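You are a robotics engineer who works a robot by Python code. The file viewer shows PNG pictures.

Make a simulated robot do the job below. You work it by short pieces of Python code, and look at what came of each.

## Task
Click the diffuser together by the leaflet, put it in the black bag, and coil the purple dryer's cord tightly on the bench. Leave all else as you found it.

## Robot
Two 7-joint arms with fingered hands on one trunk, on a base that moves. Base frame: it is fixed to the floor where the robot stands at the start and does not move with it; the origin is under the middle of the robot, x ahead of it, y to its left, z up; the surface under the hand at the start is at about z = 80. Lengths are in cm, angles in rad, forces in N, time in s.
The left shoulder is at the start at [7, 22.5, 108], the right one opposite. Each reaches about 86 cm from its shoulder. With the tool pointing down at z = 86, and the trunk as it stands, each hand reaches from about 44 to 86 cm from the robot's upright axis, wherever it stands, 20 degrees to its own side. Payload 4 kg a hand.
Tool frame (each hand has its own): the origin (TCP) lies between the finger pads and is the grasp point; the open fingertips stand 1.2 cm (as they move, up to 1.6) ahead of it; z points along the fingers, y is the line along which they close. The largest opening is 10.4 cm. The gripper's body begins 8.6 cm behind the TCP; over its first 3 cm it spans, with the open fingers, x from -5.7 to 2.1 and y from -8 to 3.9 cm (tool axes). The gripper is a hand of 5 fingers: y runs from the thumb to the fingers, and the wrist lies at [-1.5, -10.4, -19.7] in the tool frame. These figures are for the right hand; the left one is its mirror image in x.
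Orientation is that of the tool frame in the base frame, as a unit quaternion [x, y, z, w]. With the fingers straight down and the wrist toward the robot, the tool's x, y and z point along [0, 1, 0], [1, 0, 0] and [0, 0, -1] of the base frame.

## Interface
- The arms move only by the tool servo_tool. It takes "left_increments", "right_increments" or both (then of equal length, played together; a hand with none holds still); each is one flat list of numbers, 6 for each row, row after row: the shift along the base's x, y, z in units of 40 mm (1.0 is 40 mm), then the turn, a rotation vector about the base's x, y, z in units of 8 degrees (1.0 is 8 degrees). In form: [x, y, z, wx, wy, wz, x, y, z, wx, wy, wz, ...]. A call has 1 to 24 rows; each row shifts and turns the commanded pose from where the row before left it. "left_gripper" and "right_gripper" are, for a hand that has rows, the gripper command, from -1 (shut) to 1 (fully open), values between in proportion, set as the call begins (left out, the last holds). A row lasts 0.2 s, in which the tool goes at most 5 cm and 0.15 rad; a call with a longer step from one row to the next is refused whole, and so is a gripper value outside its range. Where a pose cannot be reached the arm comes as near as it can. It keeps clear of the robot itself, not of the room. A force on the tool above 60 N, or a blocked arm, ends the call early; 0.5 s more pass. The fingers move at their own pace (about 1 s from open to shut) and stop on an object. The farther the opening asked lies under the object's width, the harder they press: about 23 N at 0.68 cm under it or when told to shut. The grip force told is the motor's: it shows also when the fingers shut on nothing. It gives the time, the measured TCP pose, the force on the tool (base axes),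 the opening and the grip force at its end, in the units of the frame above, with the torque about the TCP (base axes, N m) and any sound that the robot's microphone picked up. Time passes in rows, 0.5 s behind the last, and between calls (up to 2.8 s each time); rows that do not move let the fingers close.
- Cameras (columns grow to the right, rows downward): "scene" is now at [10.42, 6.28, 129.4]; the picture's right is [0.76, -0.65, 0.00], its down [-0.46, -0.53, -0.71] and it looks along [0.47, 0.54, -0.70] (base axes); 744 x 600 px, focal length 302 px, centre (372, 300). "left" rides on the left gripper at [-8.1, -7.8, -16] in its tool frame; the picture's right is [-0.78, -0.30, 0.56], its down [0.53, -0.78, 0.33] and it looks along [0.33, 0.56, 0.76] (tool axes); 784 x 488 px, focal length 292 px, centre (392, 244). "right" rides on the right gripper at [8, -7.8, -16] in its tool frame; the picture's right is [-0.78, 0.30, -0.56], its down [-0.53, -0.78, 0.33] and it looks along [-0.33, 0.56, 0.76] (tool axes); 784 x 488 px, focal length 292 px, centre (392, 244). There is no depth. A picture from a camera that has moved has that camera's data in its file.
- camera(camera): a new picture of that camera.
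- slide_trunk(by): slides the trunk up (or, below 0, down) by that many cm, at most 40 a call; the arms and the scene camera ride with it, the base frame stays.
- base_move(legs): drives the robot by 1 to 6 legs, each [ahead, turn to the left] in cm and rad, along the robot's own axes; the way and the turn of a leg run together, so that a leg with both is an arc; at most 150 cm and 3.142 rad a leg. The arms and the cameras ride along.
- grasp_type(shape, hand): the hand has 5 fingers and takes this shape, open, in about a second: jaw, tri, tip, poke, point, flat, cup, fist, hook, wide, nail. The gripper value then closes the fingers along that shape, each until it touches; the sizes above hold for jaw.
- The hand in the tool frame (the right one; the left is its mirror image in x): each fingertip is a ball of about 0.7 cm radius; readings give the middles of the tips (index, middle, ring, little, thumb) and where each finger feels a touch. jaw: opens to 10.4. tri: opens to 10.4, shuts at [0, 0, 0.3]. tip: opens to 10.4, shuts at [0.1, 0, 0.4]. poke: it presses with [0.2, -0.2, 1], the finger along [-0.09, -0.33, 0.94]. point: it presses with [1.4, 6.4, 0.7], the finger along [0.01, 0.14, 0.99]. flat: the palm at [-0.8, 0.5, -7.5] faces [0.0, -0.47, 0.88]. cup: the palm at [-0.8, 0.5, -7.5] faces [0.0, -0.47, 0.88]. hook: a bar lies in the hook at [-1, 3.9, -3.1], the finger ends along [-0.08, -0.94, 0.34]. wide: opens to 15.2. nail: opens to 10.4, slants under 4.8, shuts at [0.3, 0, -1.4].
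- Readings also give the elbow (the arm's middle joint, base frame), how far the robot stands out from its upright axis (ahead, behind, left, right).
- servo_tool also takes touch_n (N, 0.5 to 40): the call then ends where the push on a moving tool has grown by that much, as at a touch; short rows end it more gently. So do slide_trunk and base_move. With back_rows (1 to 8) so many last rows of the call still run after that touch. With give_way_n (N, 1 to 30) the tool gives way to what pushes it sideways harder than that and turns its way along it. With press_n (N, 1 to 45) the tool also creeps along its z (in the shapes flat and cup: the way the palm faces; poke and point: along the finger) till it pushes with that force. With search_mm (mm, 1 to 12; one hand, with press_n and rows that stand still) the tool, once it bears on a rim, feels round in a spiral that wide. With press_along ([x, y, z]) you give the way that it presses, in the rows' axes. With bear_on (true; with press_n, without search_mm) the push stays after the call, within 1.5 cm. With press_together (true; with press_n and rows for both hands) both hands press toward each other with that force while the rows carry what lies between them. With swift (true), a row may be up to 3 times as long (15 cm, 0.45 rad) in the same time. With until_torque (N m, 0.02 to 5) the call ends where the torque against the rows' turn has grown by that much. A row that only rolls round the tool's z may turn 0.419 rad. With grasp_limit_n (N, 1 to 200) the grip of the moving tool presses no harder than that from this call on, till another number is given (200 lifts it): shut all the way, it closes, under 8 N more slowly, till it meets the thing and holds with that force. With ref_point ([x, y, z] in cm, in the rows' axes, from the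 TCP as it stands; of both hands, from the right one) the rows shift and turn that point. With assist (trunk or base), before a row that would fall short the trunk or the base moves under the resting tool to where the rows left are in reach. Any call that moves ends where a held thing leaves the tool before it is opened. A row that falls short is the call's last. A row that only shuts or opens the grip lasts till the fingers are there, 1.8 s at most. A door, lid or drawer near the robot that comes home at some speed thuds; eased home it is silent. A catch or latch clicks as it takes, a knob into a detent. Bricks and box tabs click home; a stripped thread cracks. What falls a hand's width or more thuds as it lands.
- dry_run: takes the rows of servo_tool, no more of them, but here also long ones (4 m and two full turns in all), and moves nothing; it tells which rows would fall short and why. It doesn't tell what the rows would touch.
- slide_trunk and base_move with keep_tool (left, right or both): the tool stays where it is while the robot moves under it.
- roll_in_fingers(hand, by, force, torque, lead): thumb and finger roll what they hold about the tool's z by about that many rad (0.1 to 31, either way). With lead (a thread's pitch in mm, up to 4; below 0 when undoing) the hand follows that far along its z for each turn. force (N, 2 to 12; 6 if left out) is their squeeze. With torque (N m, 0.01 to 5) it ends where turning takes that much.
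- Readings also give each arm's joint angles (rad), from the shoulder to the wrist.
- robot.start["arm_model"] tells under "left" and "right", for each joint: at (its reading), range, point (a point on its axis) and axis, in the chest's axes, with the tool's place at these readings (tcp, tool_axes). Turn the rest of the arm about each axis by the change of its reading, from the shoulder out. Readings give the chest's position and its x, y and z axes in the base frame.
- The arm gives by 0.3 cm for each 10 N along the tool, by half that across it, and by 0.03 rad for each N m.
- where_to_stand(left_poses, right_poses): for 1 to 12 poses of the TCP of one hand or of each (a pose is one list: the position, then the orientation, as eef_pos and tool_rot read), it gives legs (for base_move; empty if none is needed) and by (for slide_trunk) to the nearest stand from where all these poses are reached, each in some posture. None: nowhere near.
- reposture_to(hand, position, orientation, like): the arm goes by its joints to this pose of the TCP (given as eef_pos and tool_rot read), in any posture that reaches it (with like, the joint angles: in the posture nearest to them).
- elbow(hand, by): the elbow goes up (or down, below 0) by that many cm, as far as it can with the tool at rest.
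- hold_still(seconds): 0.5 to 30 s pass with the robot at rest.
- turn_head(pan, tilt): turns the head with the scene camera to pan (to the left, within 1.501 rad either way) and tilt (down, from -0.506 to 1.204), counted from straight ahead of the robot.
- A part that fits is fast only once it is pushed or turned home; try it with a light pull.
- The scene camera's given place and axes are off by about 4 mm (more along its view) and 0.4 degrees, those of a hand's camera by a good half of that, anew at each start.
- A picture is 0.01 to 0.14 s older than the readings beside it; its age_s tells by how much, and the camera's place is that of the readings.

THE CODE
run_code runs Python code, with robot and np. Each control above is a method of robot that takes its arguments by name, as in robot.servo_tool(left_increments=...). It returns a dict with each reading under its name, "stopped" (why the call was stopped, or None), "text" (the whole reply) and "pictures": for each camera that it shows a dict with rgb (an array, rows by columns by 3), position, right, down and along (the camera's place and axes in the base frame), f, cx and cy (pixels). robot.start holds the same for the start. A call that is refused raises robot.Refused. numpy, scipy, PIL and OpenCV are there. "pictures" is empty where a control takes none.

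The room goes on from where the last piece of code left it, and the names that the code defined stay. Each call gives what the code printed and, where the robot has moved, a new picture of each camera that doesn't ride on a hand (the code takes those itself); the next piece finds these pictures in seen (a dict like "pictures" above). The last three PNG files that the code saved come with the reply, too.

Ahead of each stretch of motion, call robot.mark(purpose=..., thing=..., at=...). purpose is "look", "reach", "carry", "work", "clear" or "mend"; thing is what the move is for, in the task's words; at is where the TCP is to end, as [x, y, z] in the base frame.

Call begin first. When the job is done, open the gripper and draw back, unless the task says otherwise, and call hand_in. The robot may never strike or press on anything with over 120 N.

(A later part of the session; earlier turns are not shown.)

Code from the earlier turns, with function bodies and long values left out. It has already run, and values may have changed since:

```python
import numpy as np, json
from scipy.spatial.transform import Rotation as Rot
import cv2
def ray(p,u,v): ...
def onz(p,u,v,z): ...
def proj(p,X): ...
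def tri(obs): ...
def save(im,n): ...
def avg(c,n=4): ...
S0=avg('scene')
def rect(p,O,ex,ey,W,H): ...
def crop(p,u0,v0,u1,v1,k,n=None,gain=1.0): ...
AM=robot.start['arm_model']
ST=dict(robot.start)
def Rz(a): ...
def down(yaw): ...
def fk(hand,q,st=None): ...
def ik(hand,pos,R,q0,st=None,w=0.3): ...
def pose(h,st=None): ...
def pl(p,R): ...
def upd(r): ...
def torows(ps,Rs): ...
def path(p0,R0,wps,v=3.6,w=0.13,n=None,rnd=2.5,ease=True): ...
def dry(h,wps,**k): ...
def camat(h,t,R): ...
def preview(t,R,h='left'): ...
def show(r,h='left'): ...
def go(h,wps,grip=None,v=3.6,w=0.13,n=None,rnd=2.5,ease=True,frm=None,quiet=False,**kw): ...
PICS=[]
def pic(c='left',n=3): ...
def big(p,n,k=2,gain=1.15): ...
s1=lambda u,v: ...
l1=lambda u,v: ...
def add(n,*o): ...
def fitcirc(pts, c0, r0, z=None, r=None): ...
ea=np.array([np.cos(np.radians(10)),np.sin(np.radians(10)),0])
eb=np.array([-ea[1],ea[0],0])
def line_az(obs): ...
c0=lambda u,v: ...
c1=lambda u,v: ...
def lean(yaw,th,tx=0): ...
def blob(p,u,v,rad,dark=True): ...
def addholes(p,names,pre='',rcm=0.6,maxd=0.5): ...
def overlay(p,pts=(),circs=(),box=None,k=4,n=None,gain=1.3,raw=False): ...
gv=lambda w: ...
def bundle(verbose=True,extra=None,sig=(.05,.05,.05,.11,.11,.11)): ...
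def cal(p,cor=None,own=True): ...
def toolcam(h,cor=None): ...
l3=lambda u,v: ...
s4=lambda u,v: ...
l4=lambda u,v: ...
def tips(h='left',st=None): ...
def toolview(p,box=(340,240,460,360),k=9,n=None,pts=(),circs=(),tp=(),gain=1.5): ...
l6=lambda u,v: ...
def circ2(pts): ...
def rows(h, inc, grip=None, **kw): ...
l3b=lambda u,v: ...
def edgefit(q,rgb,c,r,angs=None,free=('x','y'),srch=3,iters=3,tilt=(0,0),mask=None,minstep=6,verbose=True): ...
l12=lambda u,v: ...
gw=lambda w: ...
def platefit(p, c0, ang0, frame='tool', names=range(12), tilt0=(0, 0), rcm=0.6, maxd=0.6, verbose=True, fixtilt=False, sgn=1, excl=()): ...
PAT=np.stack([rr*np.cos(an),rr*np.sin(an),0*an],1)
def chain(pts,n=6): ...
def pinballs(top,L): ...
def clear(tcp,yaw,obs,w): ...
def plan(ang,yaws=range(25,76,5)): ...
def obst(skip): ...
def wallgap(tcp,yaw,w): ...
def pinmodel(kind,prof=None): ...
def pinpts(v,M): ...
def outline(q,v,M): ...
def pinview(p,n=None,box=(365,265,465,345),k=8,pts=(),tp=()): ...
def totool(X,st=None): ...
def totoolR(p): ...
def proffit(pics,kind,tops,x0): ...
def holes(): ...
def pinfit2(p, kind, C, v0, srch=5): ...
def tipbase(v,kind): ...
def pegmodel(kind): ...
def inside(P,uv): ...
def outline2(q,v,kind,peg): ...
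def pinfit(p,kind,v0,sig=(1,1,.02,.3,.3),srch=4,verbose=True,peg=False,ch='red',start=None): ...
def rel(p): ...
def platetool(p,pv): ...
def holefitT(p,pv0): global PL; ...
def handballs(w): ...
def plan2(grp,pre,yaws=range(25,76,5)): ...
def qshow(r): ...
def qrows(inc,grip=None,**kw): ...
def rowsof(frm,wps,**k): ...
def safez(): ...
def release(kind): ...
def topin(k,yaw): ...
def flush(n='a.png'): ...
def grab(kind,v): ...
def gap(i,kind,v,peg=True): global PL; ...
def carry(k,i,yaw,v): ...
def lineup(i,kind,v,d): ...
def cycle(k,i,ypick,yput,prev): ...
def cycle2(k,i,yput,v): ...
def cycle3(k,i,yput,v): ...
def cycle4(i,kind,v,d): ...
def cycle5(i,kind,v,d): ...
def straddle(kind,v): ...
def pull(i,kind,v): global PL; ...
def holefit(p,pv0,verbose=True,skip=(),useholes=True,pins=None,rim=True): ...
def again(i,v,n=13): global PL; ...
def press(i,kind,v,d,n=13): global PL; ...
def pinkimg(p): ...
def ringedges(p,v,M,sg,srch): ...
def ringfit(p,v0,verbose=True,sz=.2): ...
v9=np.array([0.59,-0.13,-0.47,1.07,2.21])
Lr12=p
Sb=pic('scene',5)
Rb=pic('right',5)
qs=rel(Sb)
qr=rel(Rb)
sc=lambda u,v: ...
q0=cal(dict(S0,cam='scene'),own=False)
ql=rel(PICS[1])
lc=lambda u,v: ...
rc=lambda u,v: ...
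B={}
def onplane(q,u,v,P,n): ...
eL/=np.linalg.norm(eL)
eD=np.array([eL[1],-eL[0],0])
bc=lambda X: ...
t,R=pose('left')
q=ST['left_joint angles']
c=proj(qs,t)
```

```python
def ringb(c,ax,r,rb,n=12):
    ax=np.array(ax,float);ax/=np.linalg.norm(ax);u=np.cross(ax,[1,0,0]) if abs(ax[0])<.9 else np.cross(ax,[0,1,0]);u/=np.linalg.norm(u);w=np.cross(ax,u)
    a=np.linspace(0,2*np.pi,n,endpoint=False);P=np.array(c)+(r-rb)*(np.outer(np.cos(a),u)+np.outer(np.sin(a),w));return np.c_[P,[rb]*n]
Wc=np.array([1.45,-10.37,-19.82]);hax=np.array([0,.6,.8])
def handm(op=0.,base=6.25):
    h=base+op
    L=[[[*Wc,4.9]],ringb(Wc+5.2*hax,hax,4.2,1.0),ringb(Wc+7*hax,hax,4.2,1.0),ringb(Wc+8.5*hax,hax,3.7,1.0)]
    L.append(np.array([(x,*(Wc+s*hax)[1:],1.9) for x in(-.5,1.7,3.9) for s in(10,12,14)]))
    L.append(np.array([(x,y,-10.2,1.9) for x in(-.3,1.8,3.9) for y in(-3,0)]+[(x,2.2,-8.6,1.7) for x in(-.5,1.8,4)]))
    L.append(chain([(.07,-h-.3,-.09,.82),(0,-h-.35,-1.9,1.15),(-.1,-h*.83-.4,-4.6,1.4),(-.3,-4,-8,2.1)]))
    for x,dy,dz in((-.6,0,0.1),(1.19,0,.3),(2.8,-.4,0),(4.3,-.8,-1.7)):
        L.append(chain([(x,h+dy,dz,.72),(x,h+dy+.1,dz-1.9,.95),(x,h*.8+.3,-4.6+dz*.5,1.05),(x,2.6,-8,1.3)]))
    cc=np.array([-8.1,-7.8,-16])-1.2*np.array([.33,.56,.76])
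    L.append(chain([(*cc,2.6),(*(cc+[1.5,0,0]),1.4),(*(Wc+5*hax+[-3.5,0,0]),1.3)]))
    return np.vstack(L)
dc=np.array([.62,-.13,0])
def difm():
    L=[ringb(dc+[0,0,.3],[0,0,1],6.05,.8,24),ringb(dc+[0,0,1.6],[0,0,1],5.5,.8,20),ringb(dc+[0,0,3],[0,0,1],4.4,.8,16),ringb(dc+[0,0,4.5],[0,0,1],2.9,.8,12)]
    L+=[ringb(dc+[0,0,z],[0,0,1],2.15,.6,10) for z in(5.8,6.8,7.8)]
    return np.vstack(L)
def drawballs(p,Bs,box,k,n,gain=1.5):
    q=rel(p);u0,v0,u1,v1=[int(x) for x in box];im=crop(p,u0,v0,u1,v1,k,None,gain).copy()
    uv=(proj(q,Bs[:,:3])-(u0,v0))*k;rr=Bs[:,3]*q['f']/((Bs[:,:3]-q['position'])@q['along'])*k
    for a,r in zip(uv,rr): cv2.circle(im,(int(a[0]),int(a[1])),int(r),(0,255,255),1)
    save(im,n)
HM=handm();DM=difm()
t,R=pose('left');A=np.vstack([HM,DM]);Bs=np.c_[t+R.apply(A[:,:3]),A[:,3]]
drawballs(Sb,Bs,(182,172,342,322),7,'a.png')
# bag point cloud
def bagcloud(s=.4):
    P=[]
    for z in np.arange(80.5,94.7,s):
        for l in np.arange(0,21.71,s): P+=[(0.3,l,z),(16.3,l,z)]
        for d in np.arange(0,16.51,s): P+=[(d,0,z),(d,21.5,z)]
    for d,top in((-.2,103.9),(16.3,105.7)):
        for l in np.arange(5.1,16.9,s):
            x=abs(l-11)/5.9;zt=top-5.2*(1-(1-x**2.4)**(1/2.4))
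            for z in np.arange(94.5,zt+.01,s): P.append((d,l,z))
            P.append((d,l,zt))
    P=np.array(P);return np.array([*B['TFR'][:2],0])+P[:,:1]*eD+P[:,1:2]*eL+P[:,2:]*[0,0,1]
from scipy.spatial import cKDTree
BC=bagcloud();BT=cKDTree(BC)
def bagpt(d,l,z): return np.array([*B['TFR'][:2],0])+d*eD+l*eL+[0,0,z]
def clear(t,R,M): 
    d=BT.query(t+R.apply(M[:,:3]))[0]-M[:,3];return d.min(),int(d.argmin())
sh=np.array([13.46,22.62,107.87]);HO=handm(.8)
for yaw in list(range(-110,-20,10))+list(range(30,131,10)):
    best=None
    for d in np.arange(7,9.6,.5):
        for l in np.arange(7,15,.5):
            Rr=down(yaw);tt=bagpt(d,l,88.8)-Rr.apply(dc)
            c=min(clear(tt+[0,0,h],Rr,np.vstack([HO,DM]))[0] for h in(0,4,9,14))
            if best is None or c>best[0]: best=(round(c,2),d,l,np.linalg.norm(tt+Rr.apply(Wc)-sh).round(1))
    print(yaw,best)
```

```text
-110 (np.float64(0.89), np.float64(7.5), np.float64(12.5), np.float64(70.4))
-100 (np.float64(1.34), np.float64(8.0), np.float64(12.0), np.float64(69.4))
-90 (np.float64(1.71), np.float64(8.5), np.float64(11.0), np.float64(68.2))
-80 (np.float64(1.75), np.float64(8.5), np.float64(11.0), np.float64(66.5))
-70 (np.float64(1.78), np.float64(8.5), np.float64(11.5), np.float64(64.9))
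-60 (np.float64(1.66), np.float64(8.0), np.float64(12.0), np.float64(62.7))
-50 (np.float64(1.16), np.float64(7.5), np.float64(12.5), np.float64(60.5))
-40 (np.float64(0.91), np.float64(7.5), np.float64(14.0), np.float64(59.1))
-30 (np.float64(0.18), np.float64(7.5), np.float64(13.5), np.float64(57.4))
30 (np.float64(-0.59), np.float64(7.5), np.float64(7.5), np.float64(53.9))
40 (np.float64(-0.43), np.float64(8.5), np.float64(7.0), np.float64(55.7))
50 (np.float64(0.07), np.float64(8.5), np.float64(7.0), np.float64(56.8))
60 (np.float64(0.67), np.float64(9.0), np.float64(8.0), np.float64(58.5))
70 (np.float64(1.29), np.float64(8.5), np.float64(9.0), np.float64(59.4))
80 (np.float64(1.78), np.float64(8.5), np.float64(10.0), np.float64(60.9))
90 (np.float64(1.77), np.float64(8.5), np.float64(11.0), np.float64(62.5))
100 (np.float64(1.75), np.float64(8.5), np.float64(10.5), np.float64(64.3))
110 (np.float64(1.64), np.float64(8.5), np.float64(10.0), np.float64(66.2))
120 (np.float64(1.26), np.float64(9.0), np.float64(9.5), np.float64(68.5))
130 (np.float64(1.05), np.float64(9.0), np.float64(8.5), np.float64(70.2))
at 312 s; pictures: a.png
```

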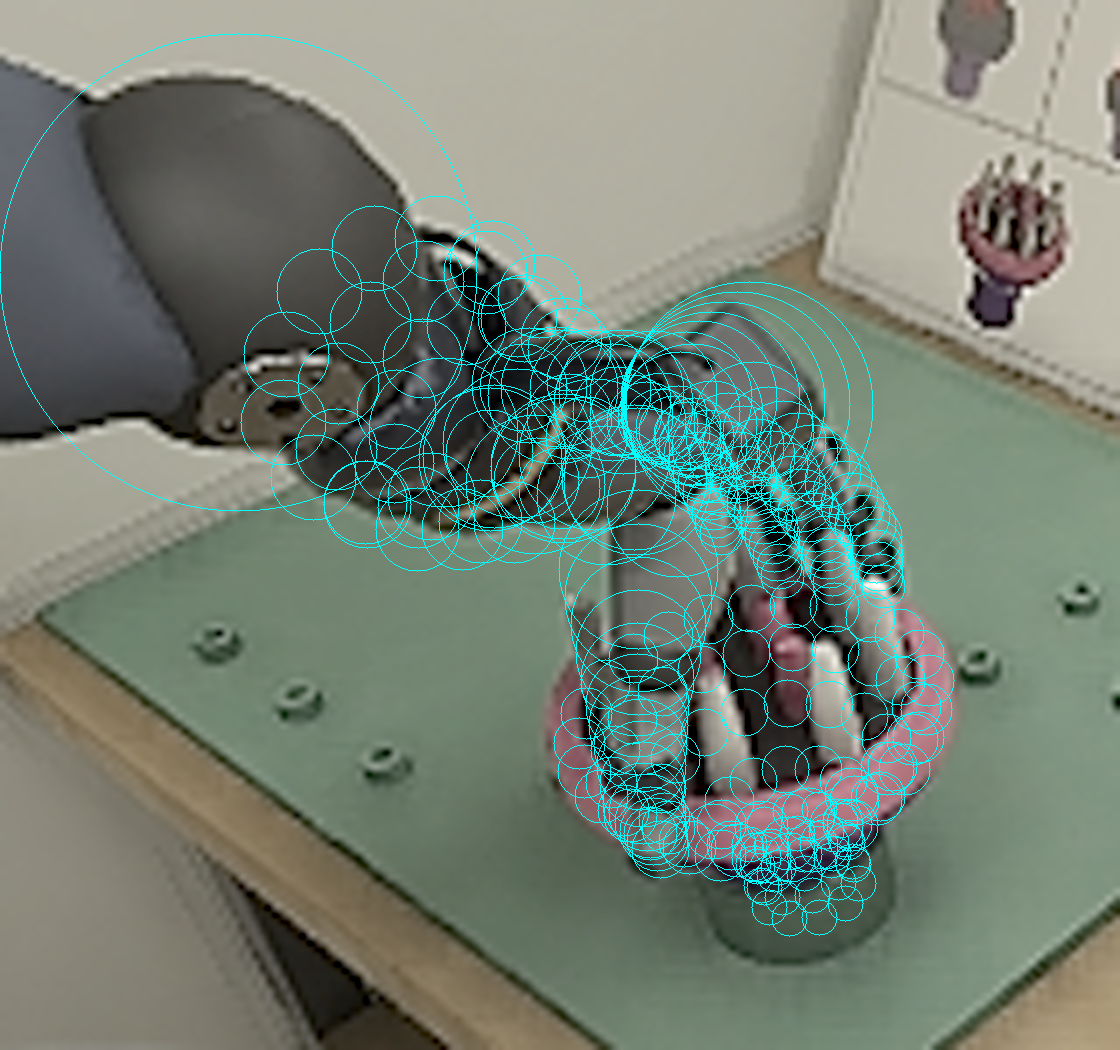

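```python
print(ST['head pan, tilt'])
robot.mark(purpose='look',thing='room above the black bag',at=list(pose('left')[0]))
r=upd(robot.turn_head(pan=0.55,tilt=0.25))
Su=pic('scene'); big(Su,'a.png')
```

```text
[0.859, 0.775]
at 313 s; pictures: scene, a.png
```

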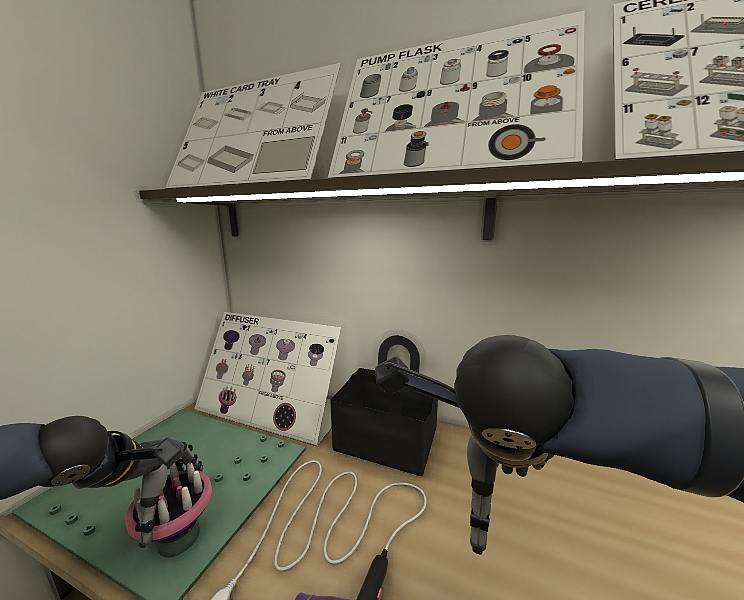

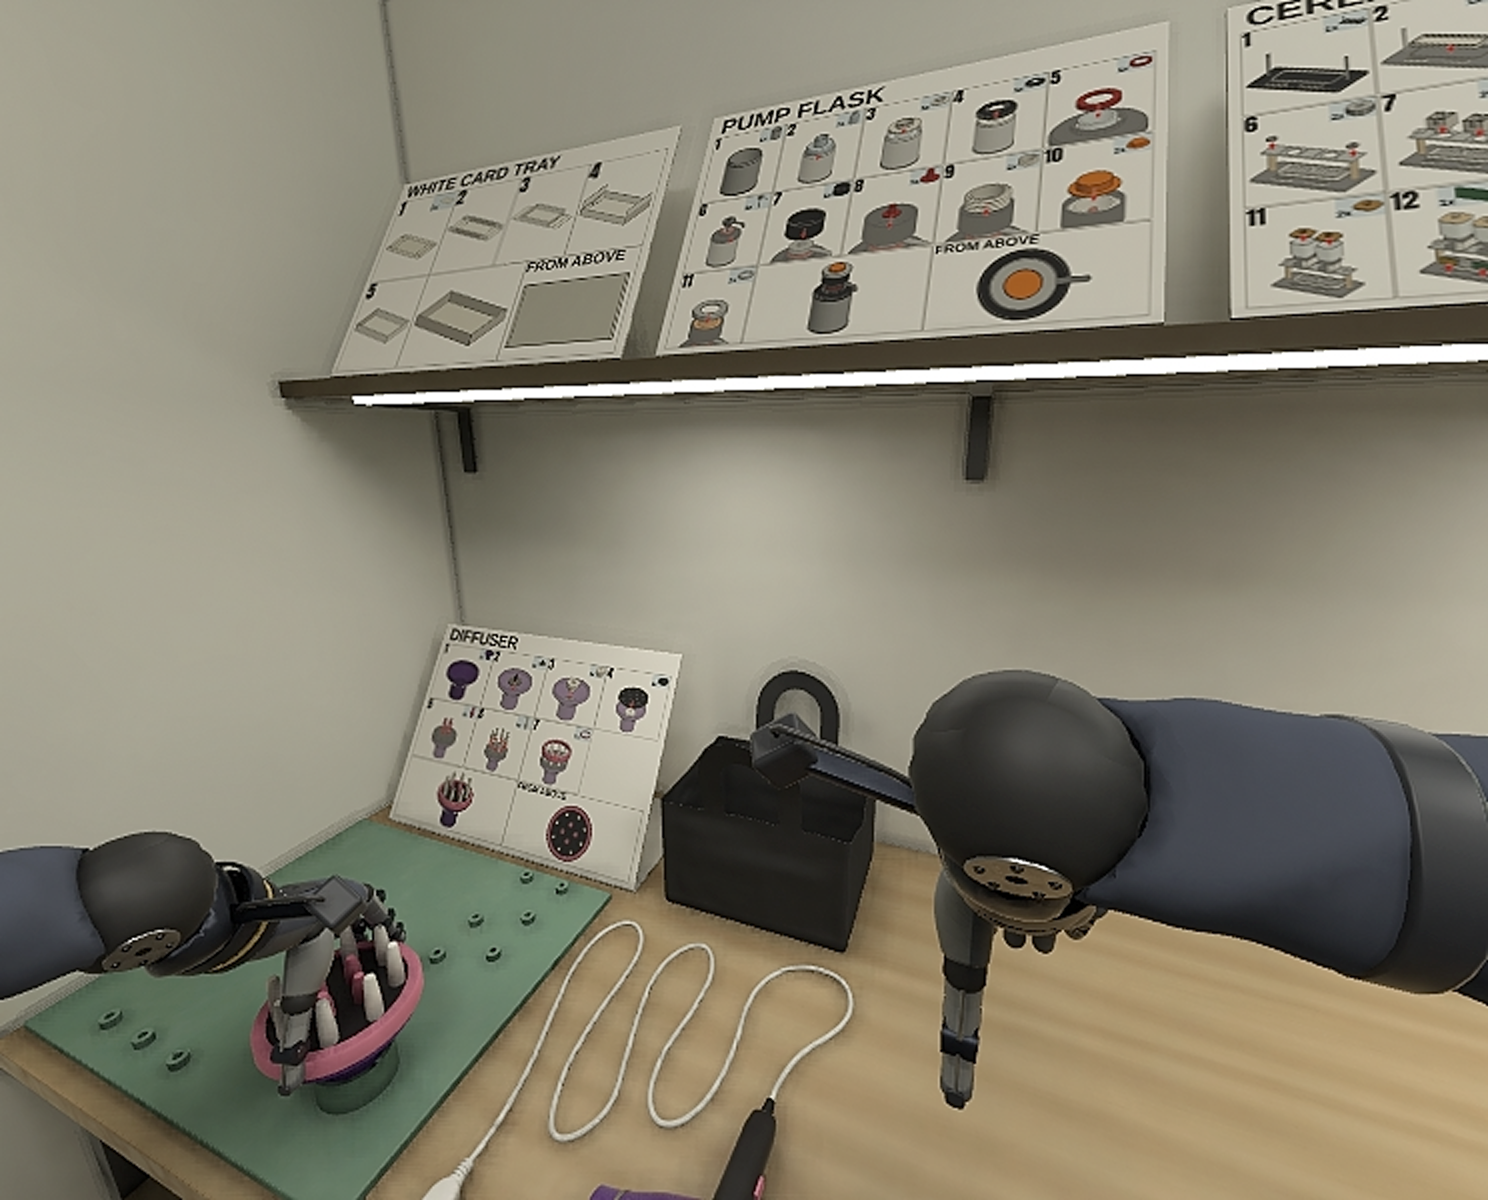

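```python
qu=rel(Su); print(qu['position'],ea,eb)
E3=lambda v:np.r_[v[:2],0]
ea3,eb3=E3(ea),E3(eb)
ab=lambda X:np.array([X@ea3,X@eb3,X[2]]).round(1)
for n,uv in [('top L',(140,190.5)),('bot L',(140.5,198.5)),('wall corner',(219,206)),('wall corner2',(229,300))]:
    print(n,ab(onplane(qu,*uv,82.9*eb3,eb3)))
print('bench back',ab(onz(qu,465,424,80.2)),ab(onz(qs,*sc(900,830),80.2)))
for a in (64,66,68,70):
    print(a,[ab(onplane(qu,*uv,a*ea3,ea3)) for uv in [(140,190.5),(140.5,198.5),(177,201.5),(743,152),(743,170),(743,181)]])
print('bracket',ab(onplane(qu,488,240,92*ea3,ea3)),ab(onplane(qu,491,198,92*ea3,ea3)))
crop(Su,120,150,320,260,6,'a.png',1.5)
crop(Su,440,130,744,260,4,'b.png',1.5)
```

```text
[ 18.53   4.57 134.29] [0.98 0.17 0.  ] [-0.17  0.98  0.  ]
top L [ 71.8  82.9 142.1]
bot L [ 71.6  82.9 140.2]
wall corner [ 95.2  82.9 139.5]
wall corner2 [ 94.3  82.9 108.8]
bench back [95.3  3.7 80.2] [94.7  5.4 80.2]
64 [array([ 64. ,  70.8, 141. ]), array([ 64. ,  71.1, 139.4]), array([ 64. ,  60.4, 138.5]), array([ 64. , -21.9, 140.9]), array([ 64. , -22.3, 139.2]), array([ 64. , -22.5, 138.1])]
66 [array([ 66. ,  73.9, 141.3]), array([ 66. ,  74.2, 139.6]), array([ 66. ,  63. , 138.7]), array([ 66. , -22.9, 141.2]), array([ 66. , -23.3, 139.4]), array([ 66. , -23.6, 138.3])]
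68 [array([ 68. ,  77. , 141.6]), array([ 68. ,  77.3, 139.8]), array([ 68. ,  65.7, 138.8]), array([ 68. , -24. , 141.5]), array([ 68. , -24.4, 139.6]), array([ 68. , -24.6, 138.5])]
70 [array([ 70. ,  80.1, 141.9]), array([ 70. ,  80.4, 140.1]), array([ 70. ,  68.3, 139. ]), array([ 70. , -25. , 141.8]), array([ 70. , -25.4, 139.9]), array([ 70. , -25.7, 138.6])]
bracket [ 92.    1.9 130.2] [ 92.    2.1 139.1]
at 313 s; pictures: a.png, b.png
```

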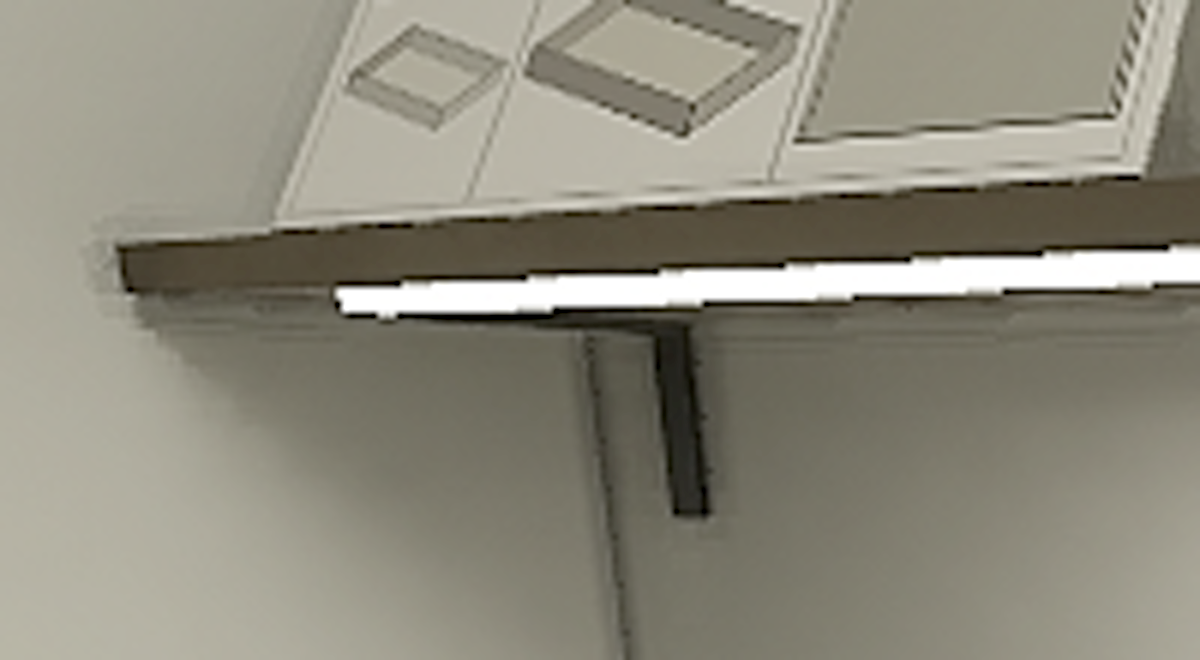

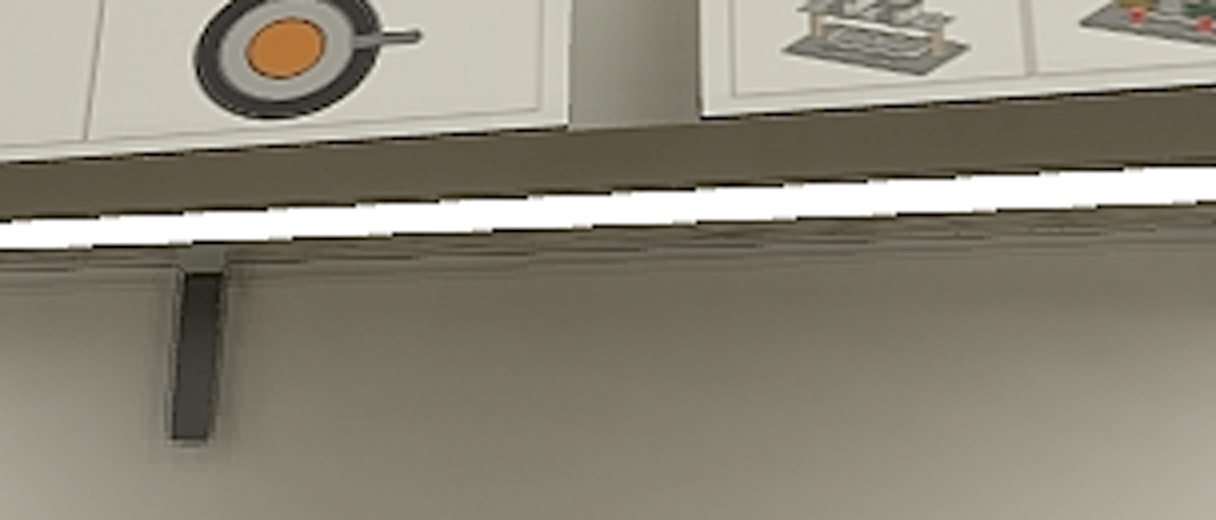

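```python
t,R=pose('left')
robot.mark(purpose='work',thing='pink ring (light pull, lifts the diffuser)',at=list(t+[0,0,1.6]))
r=qrows([[0,0,.4],[0,0,.6],[0,0,.6],[0,0,0],[0,0,0],[0,0,0]])
print(r['left_mean force'],r['left_fingertips'])
p=pic('left'); Ld1=p
v=ringfit(p,v9,sz=.005)
a=crop(Lr12,300,200,520,430,3,None,1.3);b=crop(p,300,200,520,430,3,None,1.3);save(np.hstack([a,b]),'a.png')
s=pic('scene'); q=rel(s); c=proj(q,np.array([35.7,54.3,88])); crop(s,c[0]-80,c[1]-80,c[0]+80,c[1]+70,6,'b.png',1.5)
def shift(p0,p1,box):
    u0,v0,u1,v1=box;a=p0['rgb'][v0:v1,u0:u1].astype(np.float32)@np.float32([.3,.59,.11]);b=p1['rgb'][v0:v1,u0:u1].astype(np.float32)@np.float32([.3,.59,.11])
    W=np.eye(2,3,dtype=np.float32);cv2.findTransformECC(a,b,W,cv2.MOTION_TRANSLATION,(3,100,1e-5),None,1);return W[:,2].round(2)
print(shift(Lr12,p,(395,262,475,372)))
```

```text
t=314.3 pos=[36.22, 54.06, 90.75] F=[-0.61, -0.15, -1.76] w=10.91 gf=7.1 ['left_touch: [[-0.49, 5.66, 0.0], [1.06, 5.65, 0.29], [2.66, 5.29, 0.02], -, [0.03, -6.02, -0.31]]']
[-0.61, -0.15, -1.76] [[-0.65, 6.2, 0.2], [1.19, 6.23, 0.3], [2.86, 5.84, 0.07], [4.25, 5.39, -1.72], [-0.06, -6.58, -0.06]]
ring [ 0.6  -0.16 -0.47  1.67  1.2 ] 139 0.2
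[ 1.33 -0.09]
at 314 s; pictures: scene, a.png, b.png
```

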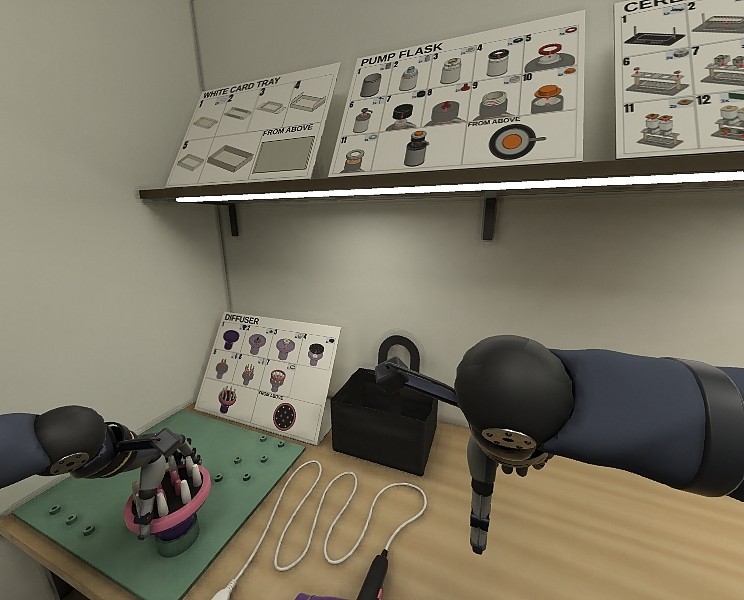

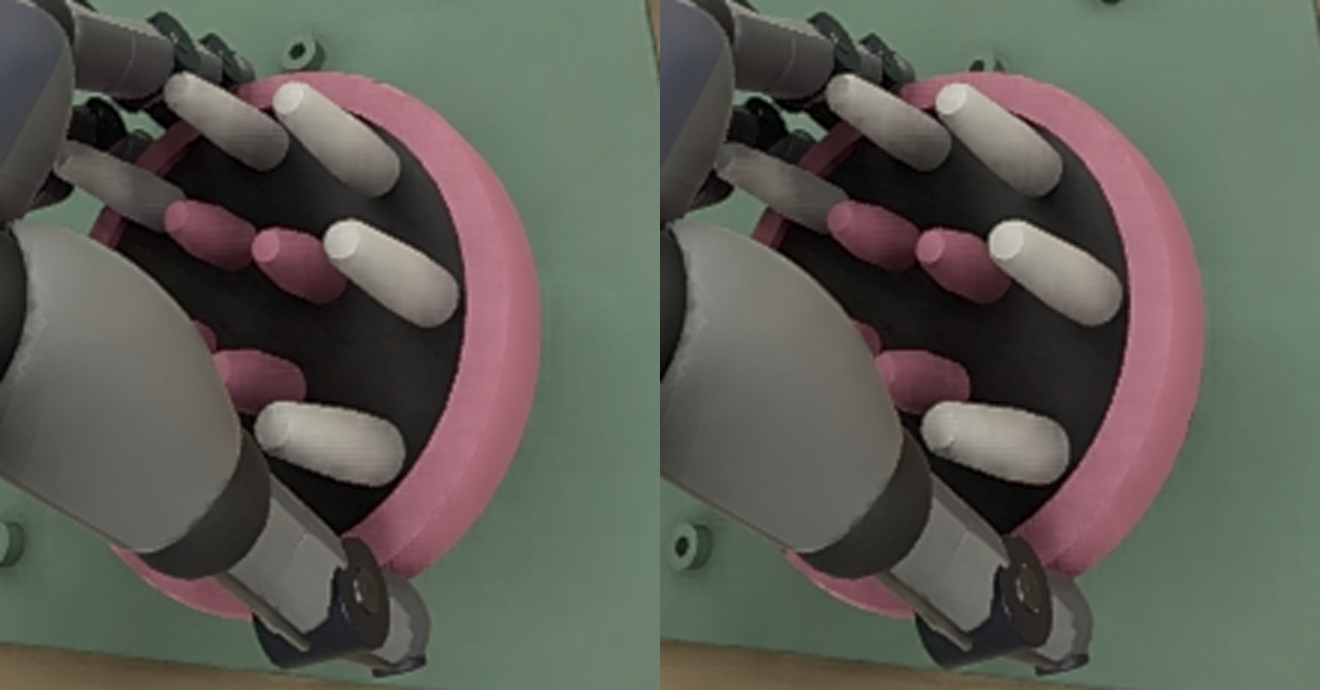

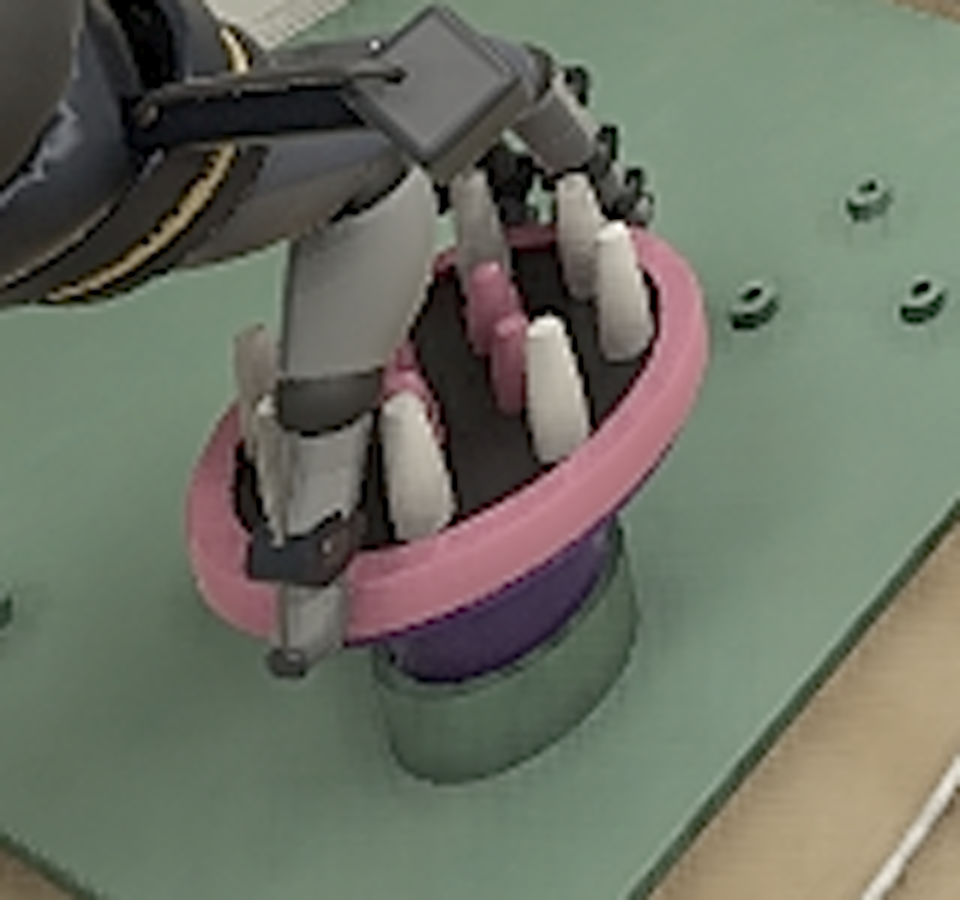

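```python
r=upd(robot.hold_still(seconds=3)); print(r['left_mean force'],r['left_touch'],r['left_gripper_width'],r['left_eef_pos'])
p=pic('left'); Ld2=p
print(shift(Ld1,p,(395,262,475,372)),shift(Ld1,p,(300,290,380,380)))
# plan
Rt=down(80)*Rot.from_rotvec(np.radians([-v[3],-v[4],0]))
M=pinpts(v,np.array([[0,0,0],[0,0,1.]])); print('axis',Rt.apply(M[1]-M[0]))
tcp=lambda d,l,z:bagpt(d,l,z)-Rt.apply(dc)*[1,1,0]
t,R=pose('left')
wps=[((44,52,110.5),None),(tcp(-1,19.8,110.8),Rt),(tcp(7.3,17.5,110.8),Rt),(tcp(8.4,10.2,109),Rt),(tcp(8.4,10.2,101),Rt)]
ps,Rs=path(t+[0,0,12],R,wps,v=3.5,rnd=3)
A=np.vstack([HM,DM]); print(len(HM),len(ps))
st=dict(ST); st['chest position']=np.array(ST['chest position'])+[0,0,12]; q=ST['left_joint angles']
for a,b in zip(ps,Rs):
    q,e=ik('left',a,b,q,st); 
    print(a,np.round(clear(a,b,A),1),np.linalg.norm(a+b.apply(Wc)-sh-[0,0,12]).round(1),q.round(2),round(e,2),fk('left',q,st)[2][3].round(0))
```

```text
[-0.12, -0.18, -1.82] [[-0.66, 5.66, 0.05], [1.0, 5.75, 0.23], [2.51, 5.37, -0.03], None, [0.12, -6.14, -0.44]] 11.22 [36.24, 54.09, 90.74]
[-0.92  0.71] [-0.08  0.14]
axis [ 0.  0. -1.]
157 21
[ 36.24  54.09 102.74] [ 27.3 160. ] 30.4 [ 0.93  2.33 -1.23  2.28  1.31 -0.63  0.86] 0.0 [ -3.  48. 133.]
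[ 37.26  53.82 103.76] [ 26.7 160. ] 30.4 [ 0.92  2.31 -1.16  2.28  1.3  -0.69  0.93] 0.0 [ -3.  48. 133.]
[ 39.18  53.3  105.68] [ 25.5 184. ] 30.7 [ 0.88  2.26 -1.03  2.27  1.31 -0.82  1.04] 0.0 [ -1.  49. 133.]
[ 41.44  52.69 107.94] [ 24.4 162. ] 31.5 [ 0.83  2.18 -0.87  2.24  1.32 -0.97  1.15] 0.0 [  1.  50. 133.]
[ 43.83  51.97 109.83] [ 22.6 162. ] 32.7 [ 0.74  2.09 -0.68  2.2   1.32 -1.14  1.26] 0.0 [  4.  52. 132.]
[ 46.61  50.91 110.53] [ 20.1 185. ] 34.0 [ 0.59  1.96 -0.47  2.15  1.28 -1.31  1.37] 0.01 [  8.  53. 131.]
[ 49.62  49.66 110.58] [ 17.1 186. ] 35.7 [ 0.23  1.95 -0.13  2.09  1.27 -1.36  1.51] 0.01 [ 13.  53. 132.]
[ 52.62  48.41 110.62] [ 14.2 186. ] 37.7 [-0.09  2.08  0.09  2.01  1.34 -1.32  1.65] 0.0 [ 17.  51. 136.]
[ 55.63  47.16 110.66] [ 11.5 187. ] 40.2 [-0.29  2.2   0.21  1.91  1.41 -1.3   1.76] 0.0 [ 21.  49. 138.]
[ 58.63  45.91 110.7 ] [  8.9 206. ] 43.0 [-0.44  2.31  0.3   1.8   1.49 -1.29  1.83] 0.0 [ 25.  46. 140.]
[ 61.64  44.66 110.74] [  6.1 252. ] 46.0 [-0.57  2.41  0.37  1.67  1.56 -1.31  1.87] 0.0 [ 29.  44. 140.]
[ 64.65  43.44 110.78] [  3.3 253. ] 49.3 [-0.68  2.51  0.42  1.52  1.64 -1.34  1.9 ] 0.0 [ 32.  41. 140.]
[ 67.77  42.65 110.8 ] [  1.8 254. ] 52.5 [-0.8   2.57  0.51  1.35  1.66 -1.39  1.87] 0.0 [ 35.  40. 138.]
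[ 71.    42.33 110.8 ] [  2.8 255. ] 55.6 [-0.95  2.57  0.7   1.18  1.57 -1.48  1.81] 0.01 [ 37.  39. 135.]
[ 73.94  41.69 110.69] [  4.8 211. ] 58.3 [-1.15  2.57  1.04  0.99  1.35 -1.6   1.72] 0.03 [ 40.  39. 131.]
[ 75.74  39.64 110.19] [  4.5 186. ] 59.7 [-1.15  2.57  1.04  1.04  1.35 -1.56  1.77] 1.57 [ 40.  39. 131.]
[ 76.77  36.78 109.32] [  3.3 185. ] 60.4 [-1.15  2.57  1.05  1.11  1.35 -1.54  1.85] 2.87 [ 40.  39. 131.]
[ 77.32  35.22 107.37] [  2.3 162. ] 60.6 [-1.15  2.57  1.01  1.16  1.36 -1.48  1.91] 3.71 [ 40.  39. 131.]
[ 77.38  35.05 104.26] [  1.9 162. ] 60.3 [-1.15  2.57  0.92  1.21  1.39 -1.4   1.97] 4.13 [ 40.  39. 130.]
[ 77.38  35.05 101.98] [  1.9 162. ] 60.2 [-1.15  2.57  0.86  1.23  1.41 -1.34  2.01] 4.48 [ 40.  39. 130.]
[ 77.38  35.05 101.  ] [  1.9 162. ] 60.2 [-1.15  2.57  0.84  1.25  1.42 -1.31  2.02] 4.67 [ 40.  39. 130.]
at 317 s; pictures: scene
```

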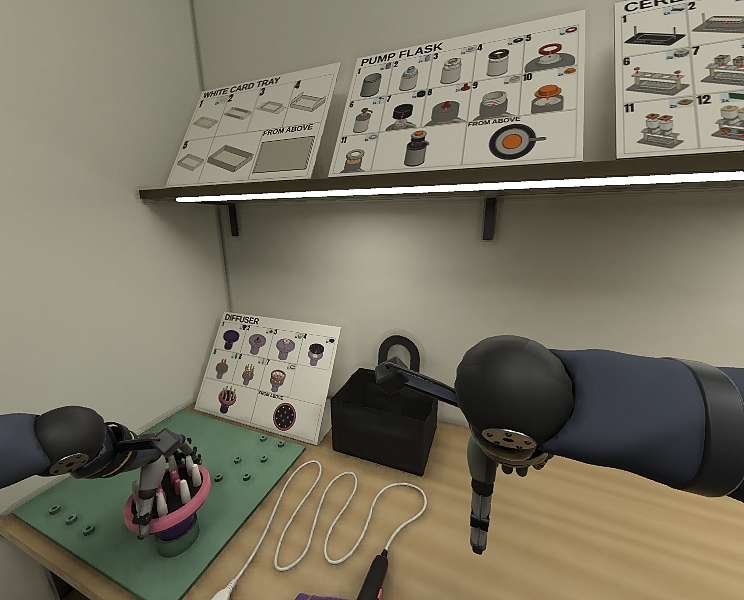

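```python
a=crop(Ld1,300,200,520,430,3,None,1.3);b=crop(Ld2,300,200,520,430,3,None,1.3);save(np.hstack([a,b]),'a.png')
g=lambda p:crop(p,280,190,520,440,4,None,1.3).astype(float).mean(2)
save(np.stack([g(Ld1),g(Ld2),g(Ld2)],2).astype(np.uint8),'b.png')
print(ST['left_fingertips'])
v2=ringfit(Ld2,v9,sz=.005)
print(PAT)
wp2=[(t+[0,0,6],None),((44,52,108),None),(tcp(-1,19.8,110.8),Rt),(tcp(7.3,17.5,110.8),Rt),(tcp(8.4,10.2,109),Rt),(tcp(8.4,10.2,88.8),Rt)]
print(dry('left',wp2))
```

```text
[[-0.72, 6.14, 0.17], [1.19, 6.23, 0.3], [2.69, 5.92, 0.17], [4.25, 5.39, -1.72], [0.13, -6.69, -0.17]]
ring [ 0.63 -0.16 -0.47  1.65  0.77] 140 0.2
[[ 1.57  3.79  0.  ]
 [ 3.79  1.57  0.  ]
 [ 3.79 -1.57 -0.  ]
 [ 1.57 -3.79 -0.  ]
 [-1.57 -3.79 -0.  ]
 [-3.79 -1.57 -0.  ]
 [-3.79  1.57 -0.  ]
 [-1.57  3.79 -0.  ]
 [ 0.    1.8   0.  ]
 [ 1.8   0.    0.  ]
 [ 0.   -1.8  -0.  ]
 [-1.8   0.    0.  ]]
every row is in reach
left fingertips at the last pose, as now bent (base frame): [[79.3, 40.8, 89.0], [77.5, 41.2, 88.8], [75.9, 41.2, 89.0], [74.2, 41.0, 90.7], [76.2, 28.5, 89.0]]
at 317 s; pictures: scene, a.png, b.png
```

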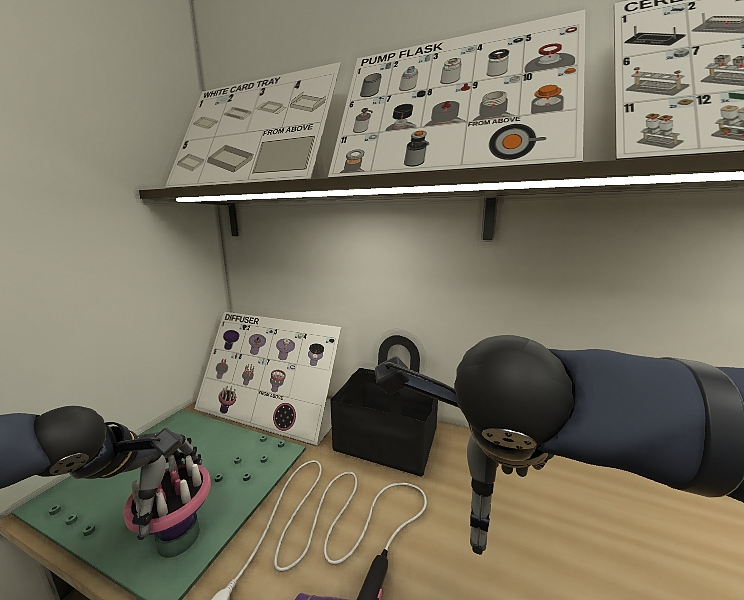

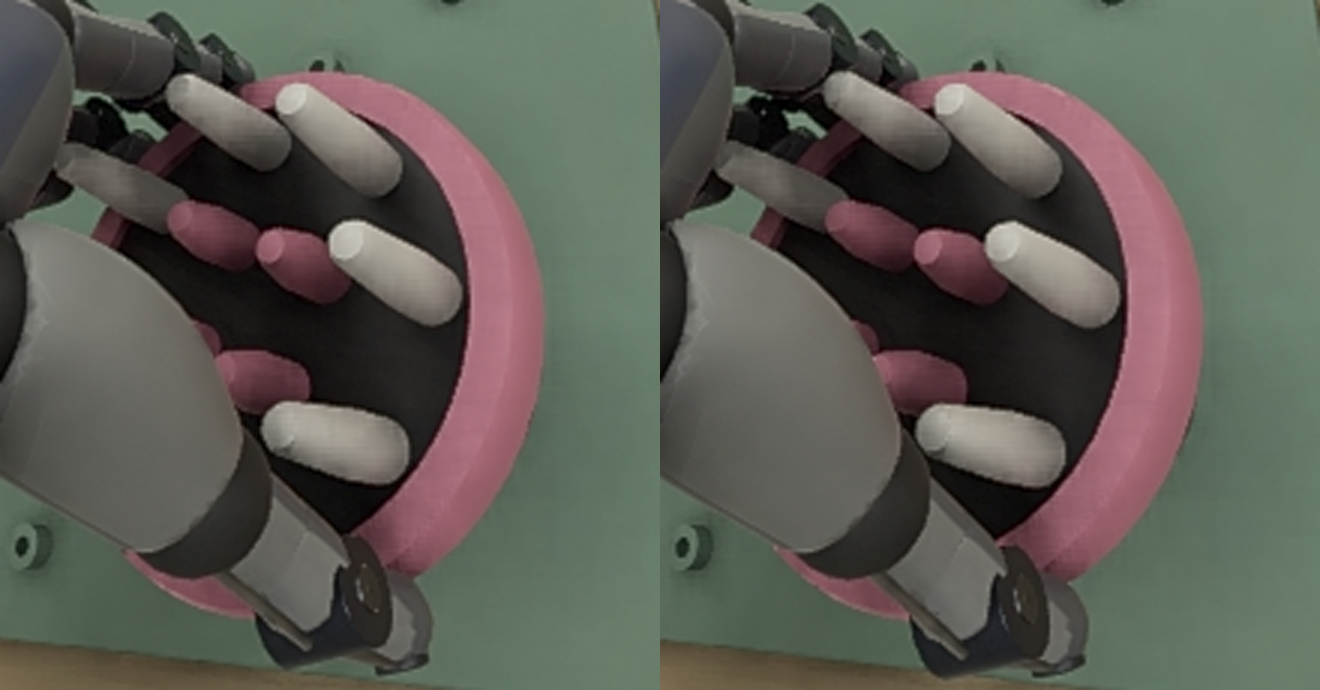

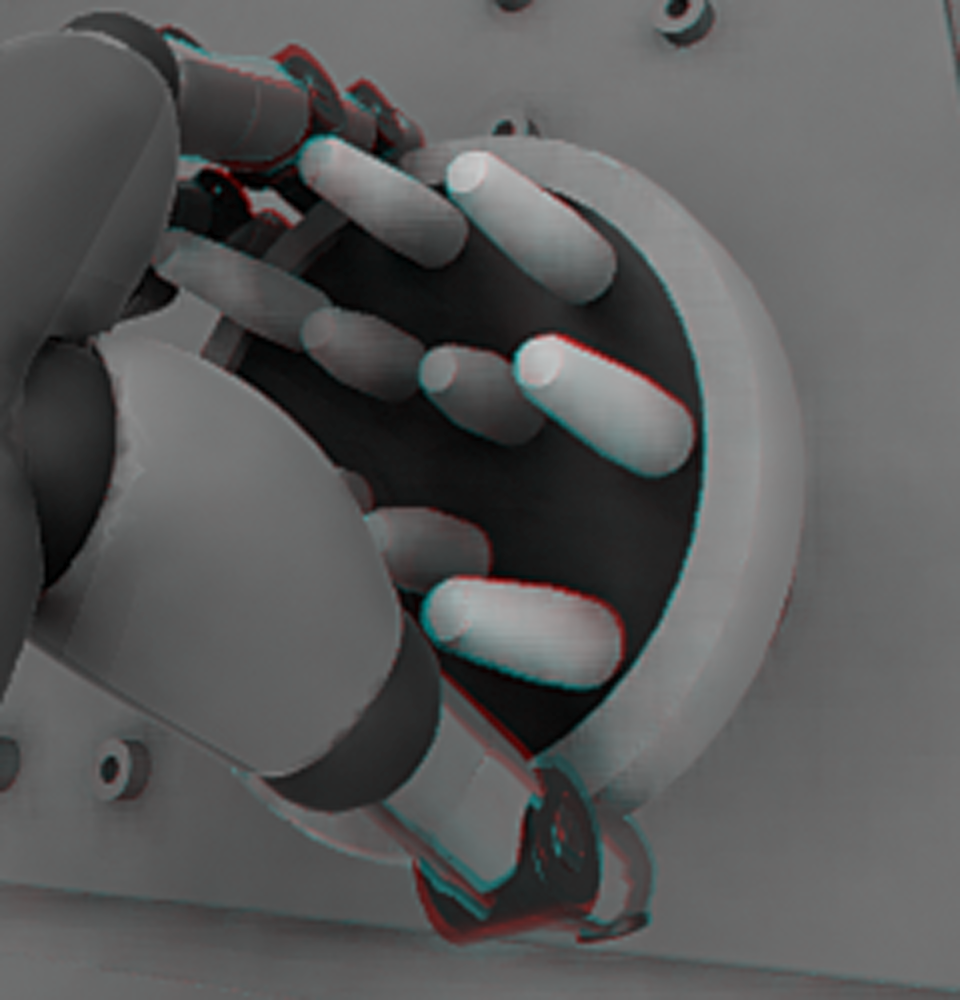

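```python
t,R=pose('left')
wp2=[(t+[0,0,7],R),((45,52,107.5),None),(tcp(-7,21.5,110.8),None),(tcp(-1,20.3,111.0),Rt),(tcp(7.5,17.8,110.8),Rt),(tcp(8.4,10.4,109),Rt),(tcp(8.4,10.2,103.5),Rt)]
ps,Rs=path(t,R,wp2,v=3.0,rnd=3)
print(len(ps),[round(clear(a,b,A)[0],1) for a,b in zip(ps,Rs)])
robot.mark(purpose='carry',thing='diffuser',at=list(wp2[-1][0]))
r=go('left',wp2,v=3.0,rnd=3)
p=pic('left'); Ld3=p; print(shift(Ld2,p,(395,262,475,372)))
overlay(rel(p),pts=[bagpt(d,l,94.5) for d in(0,16.5) for l in(0,5.2,16.8,21.7)],k=2,n='a.png',gain=1.8,raw=True)
```

```text
26 [np.float64(26.1), np.float64(26.1), np.float64(26.1), np.float64(25.9), np.float64(25.0), np.float64(23.6), np.float64(22.5), np.float64(21.6), np.float64(20.2), np.float64(18.0), np.float64(15.5), np.float64(13.1), np.float64(10.9), np.float64(8.9), np.float64(6.8), np.float64(4.4), np.float64(2.7), np.float64(2.2), np.float64(3.2), np.float64(5.0), np.float64(4.7), np.float64(3.6), np.float64(2.8), np.float64(1.9), np.float64(1.9), np.float64(1.9)]
t=325.1 stop=None pos=[77.63, 34.99, 103.68] F=[-0.1, 0.5, -2.7] M=[0.0, -0.04, 0.01] w=11.0 gf=6.8 rpy [-1.24 -1.61 79.69]
   | left_touch: [[-0.57, 5.57, 0.08], [0.99, 5.65, 0.3], [2.56, 5.38, -0.1], -, [0.03, -6.04, -0.42]]
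   | left joints allow a turn about the tool's z of: [2.269, -0.175]
[ 3.8  -0.66]
at 325 s; pictures: scene, a.png
```

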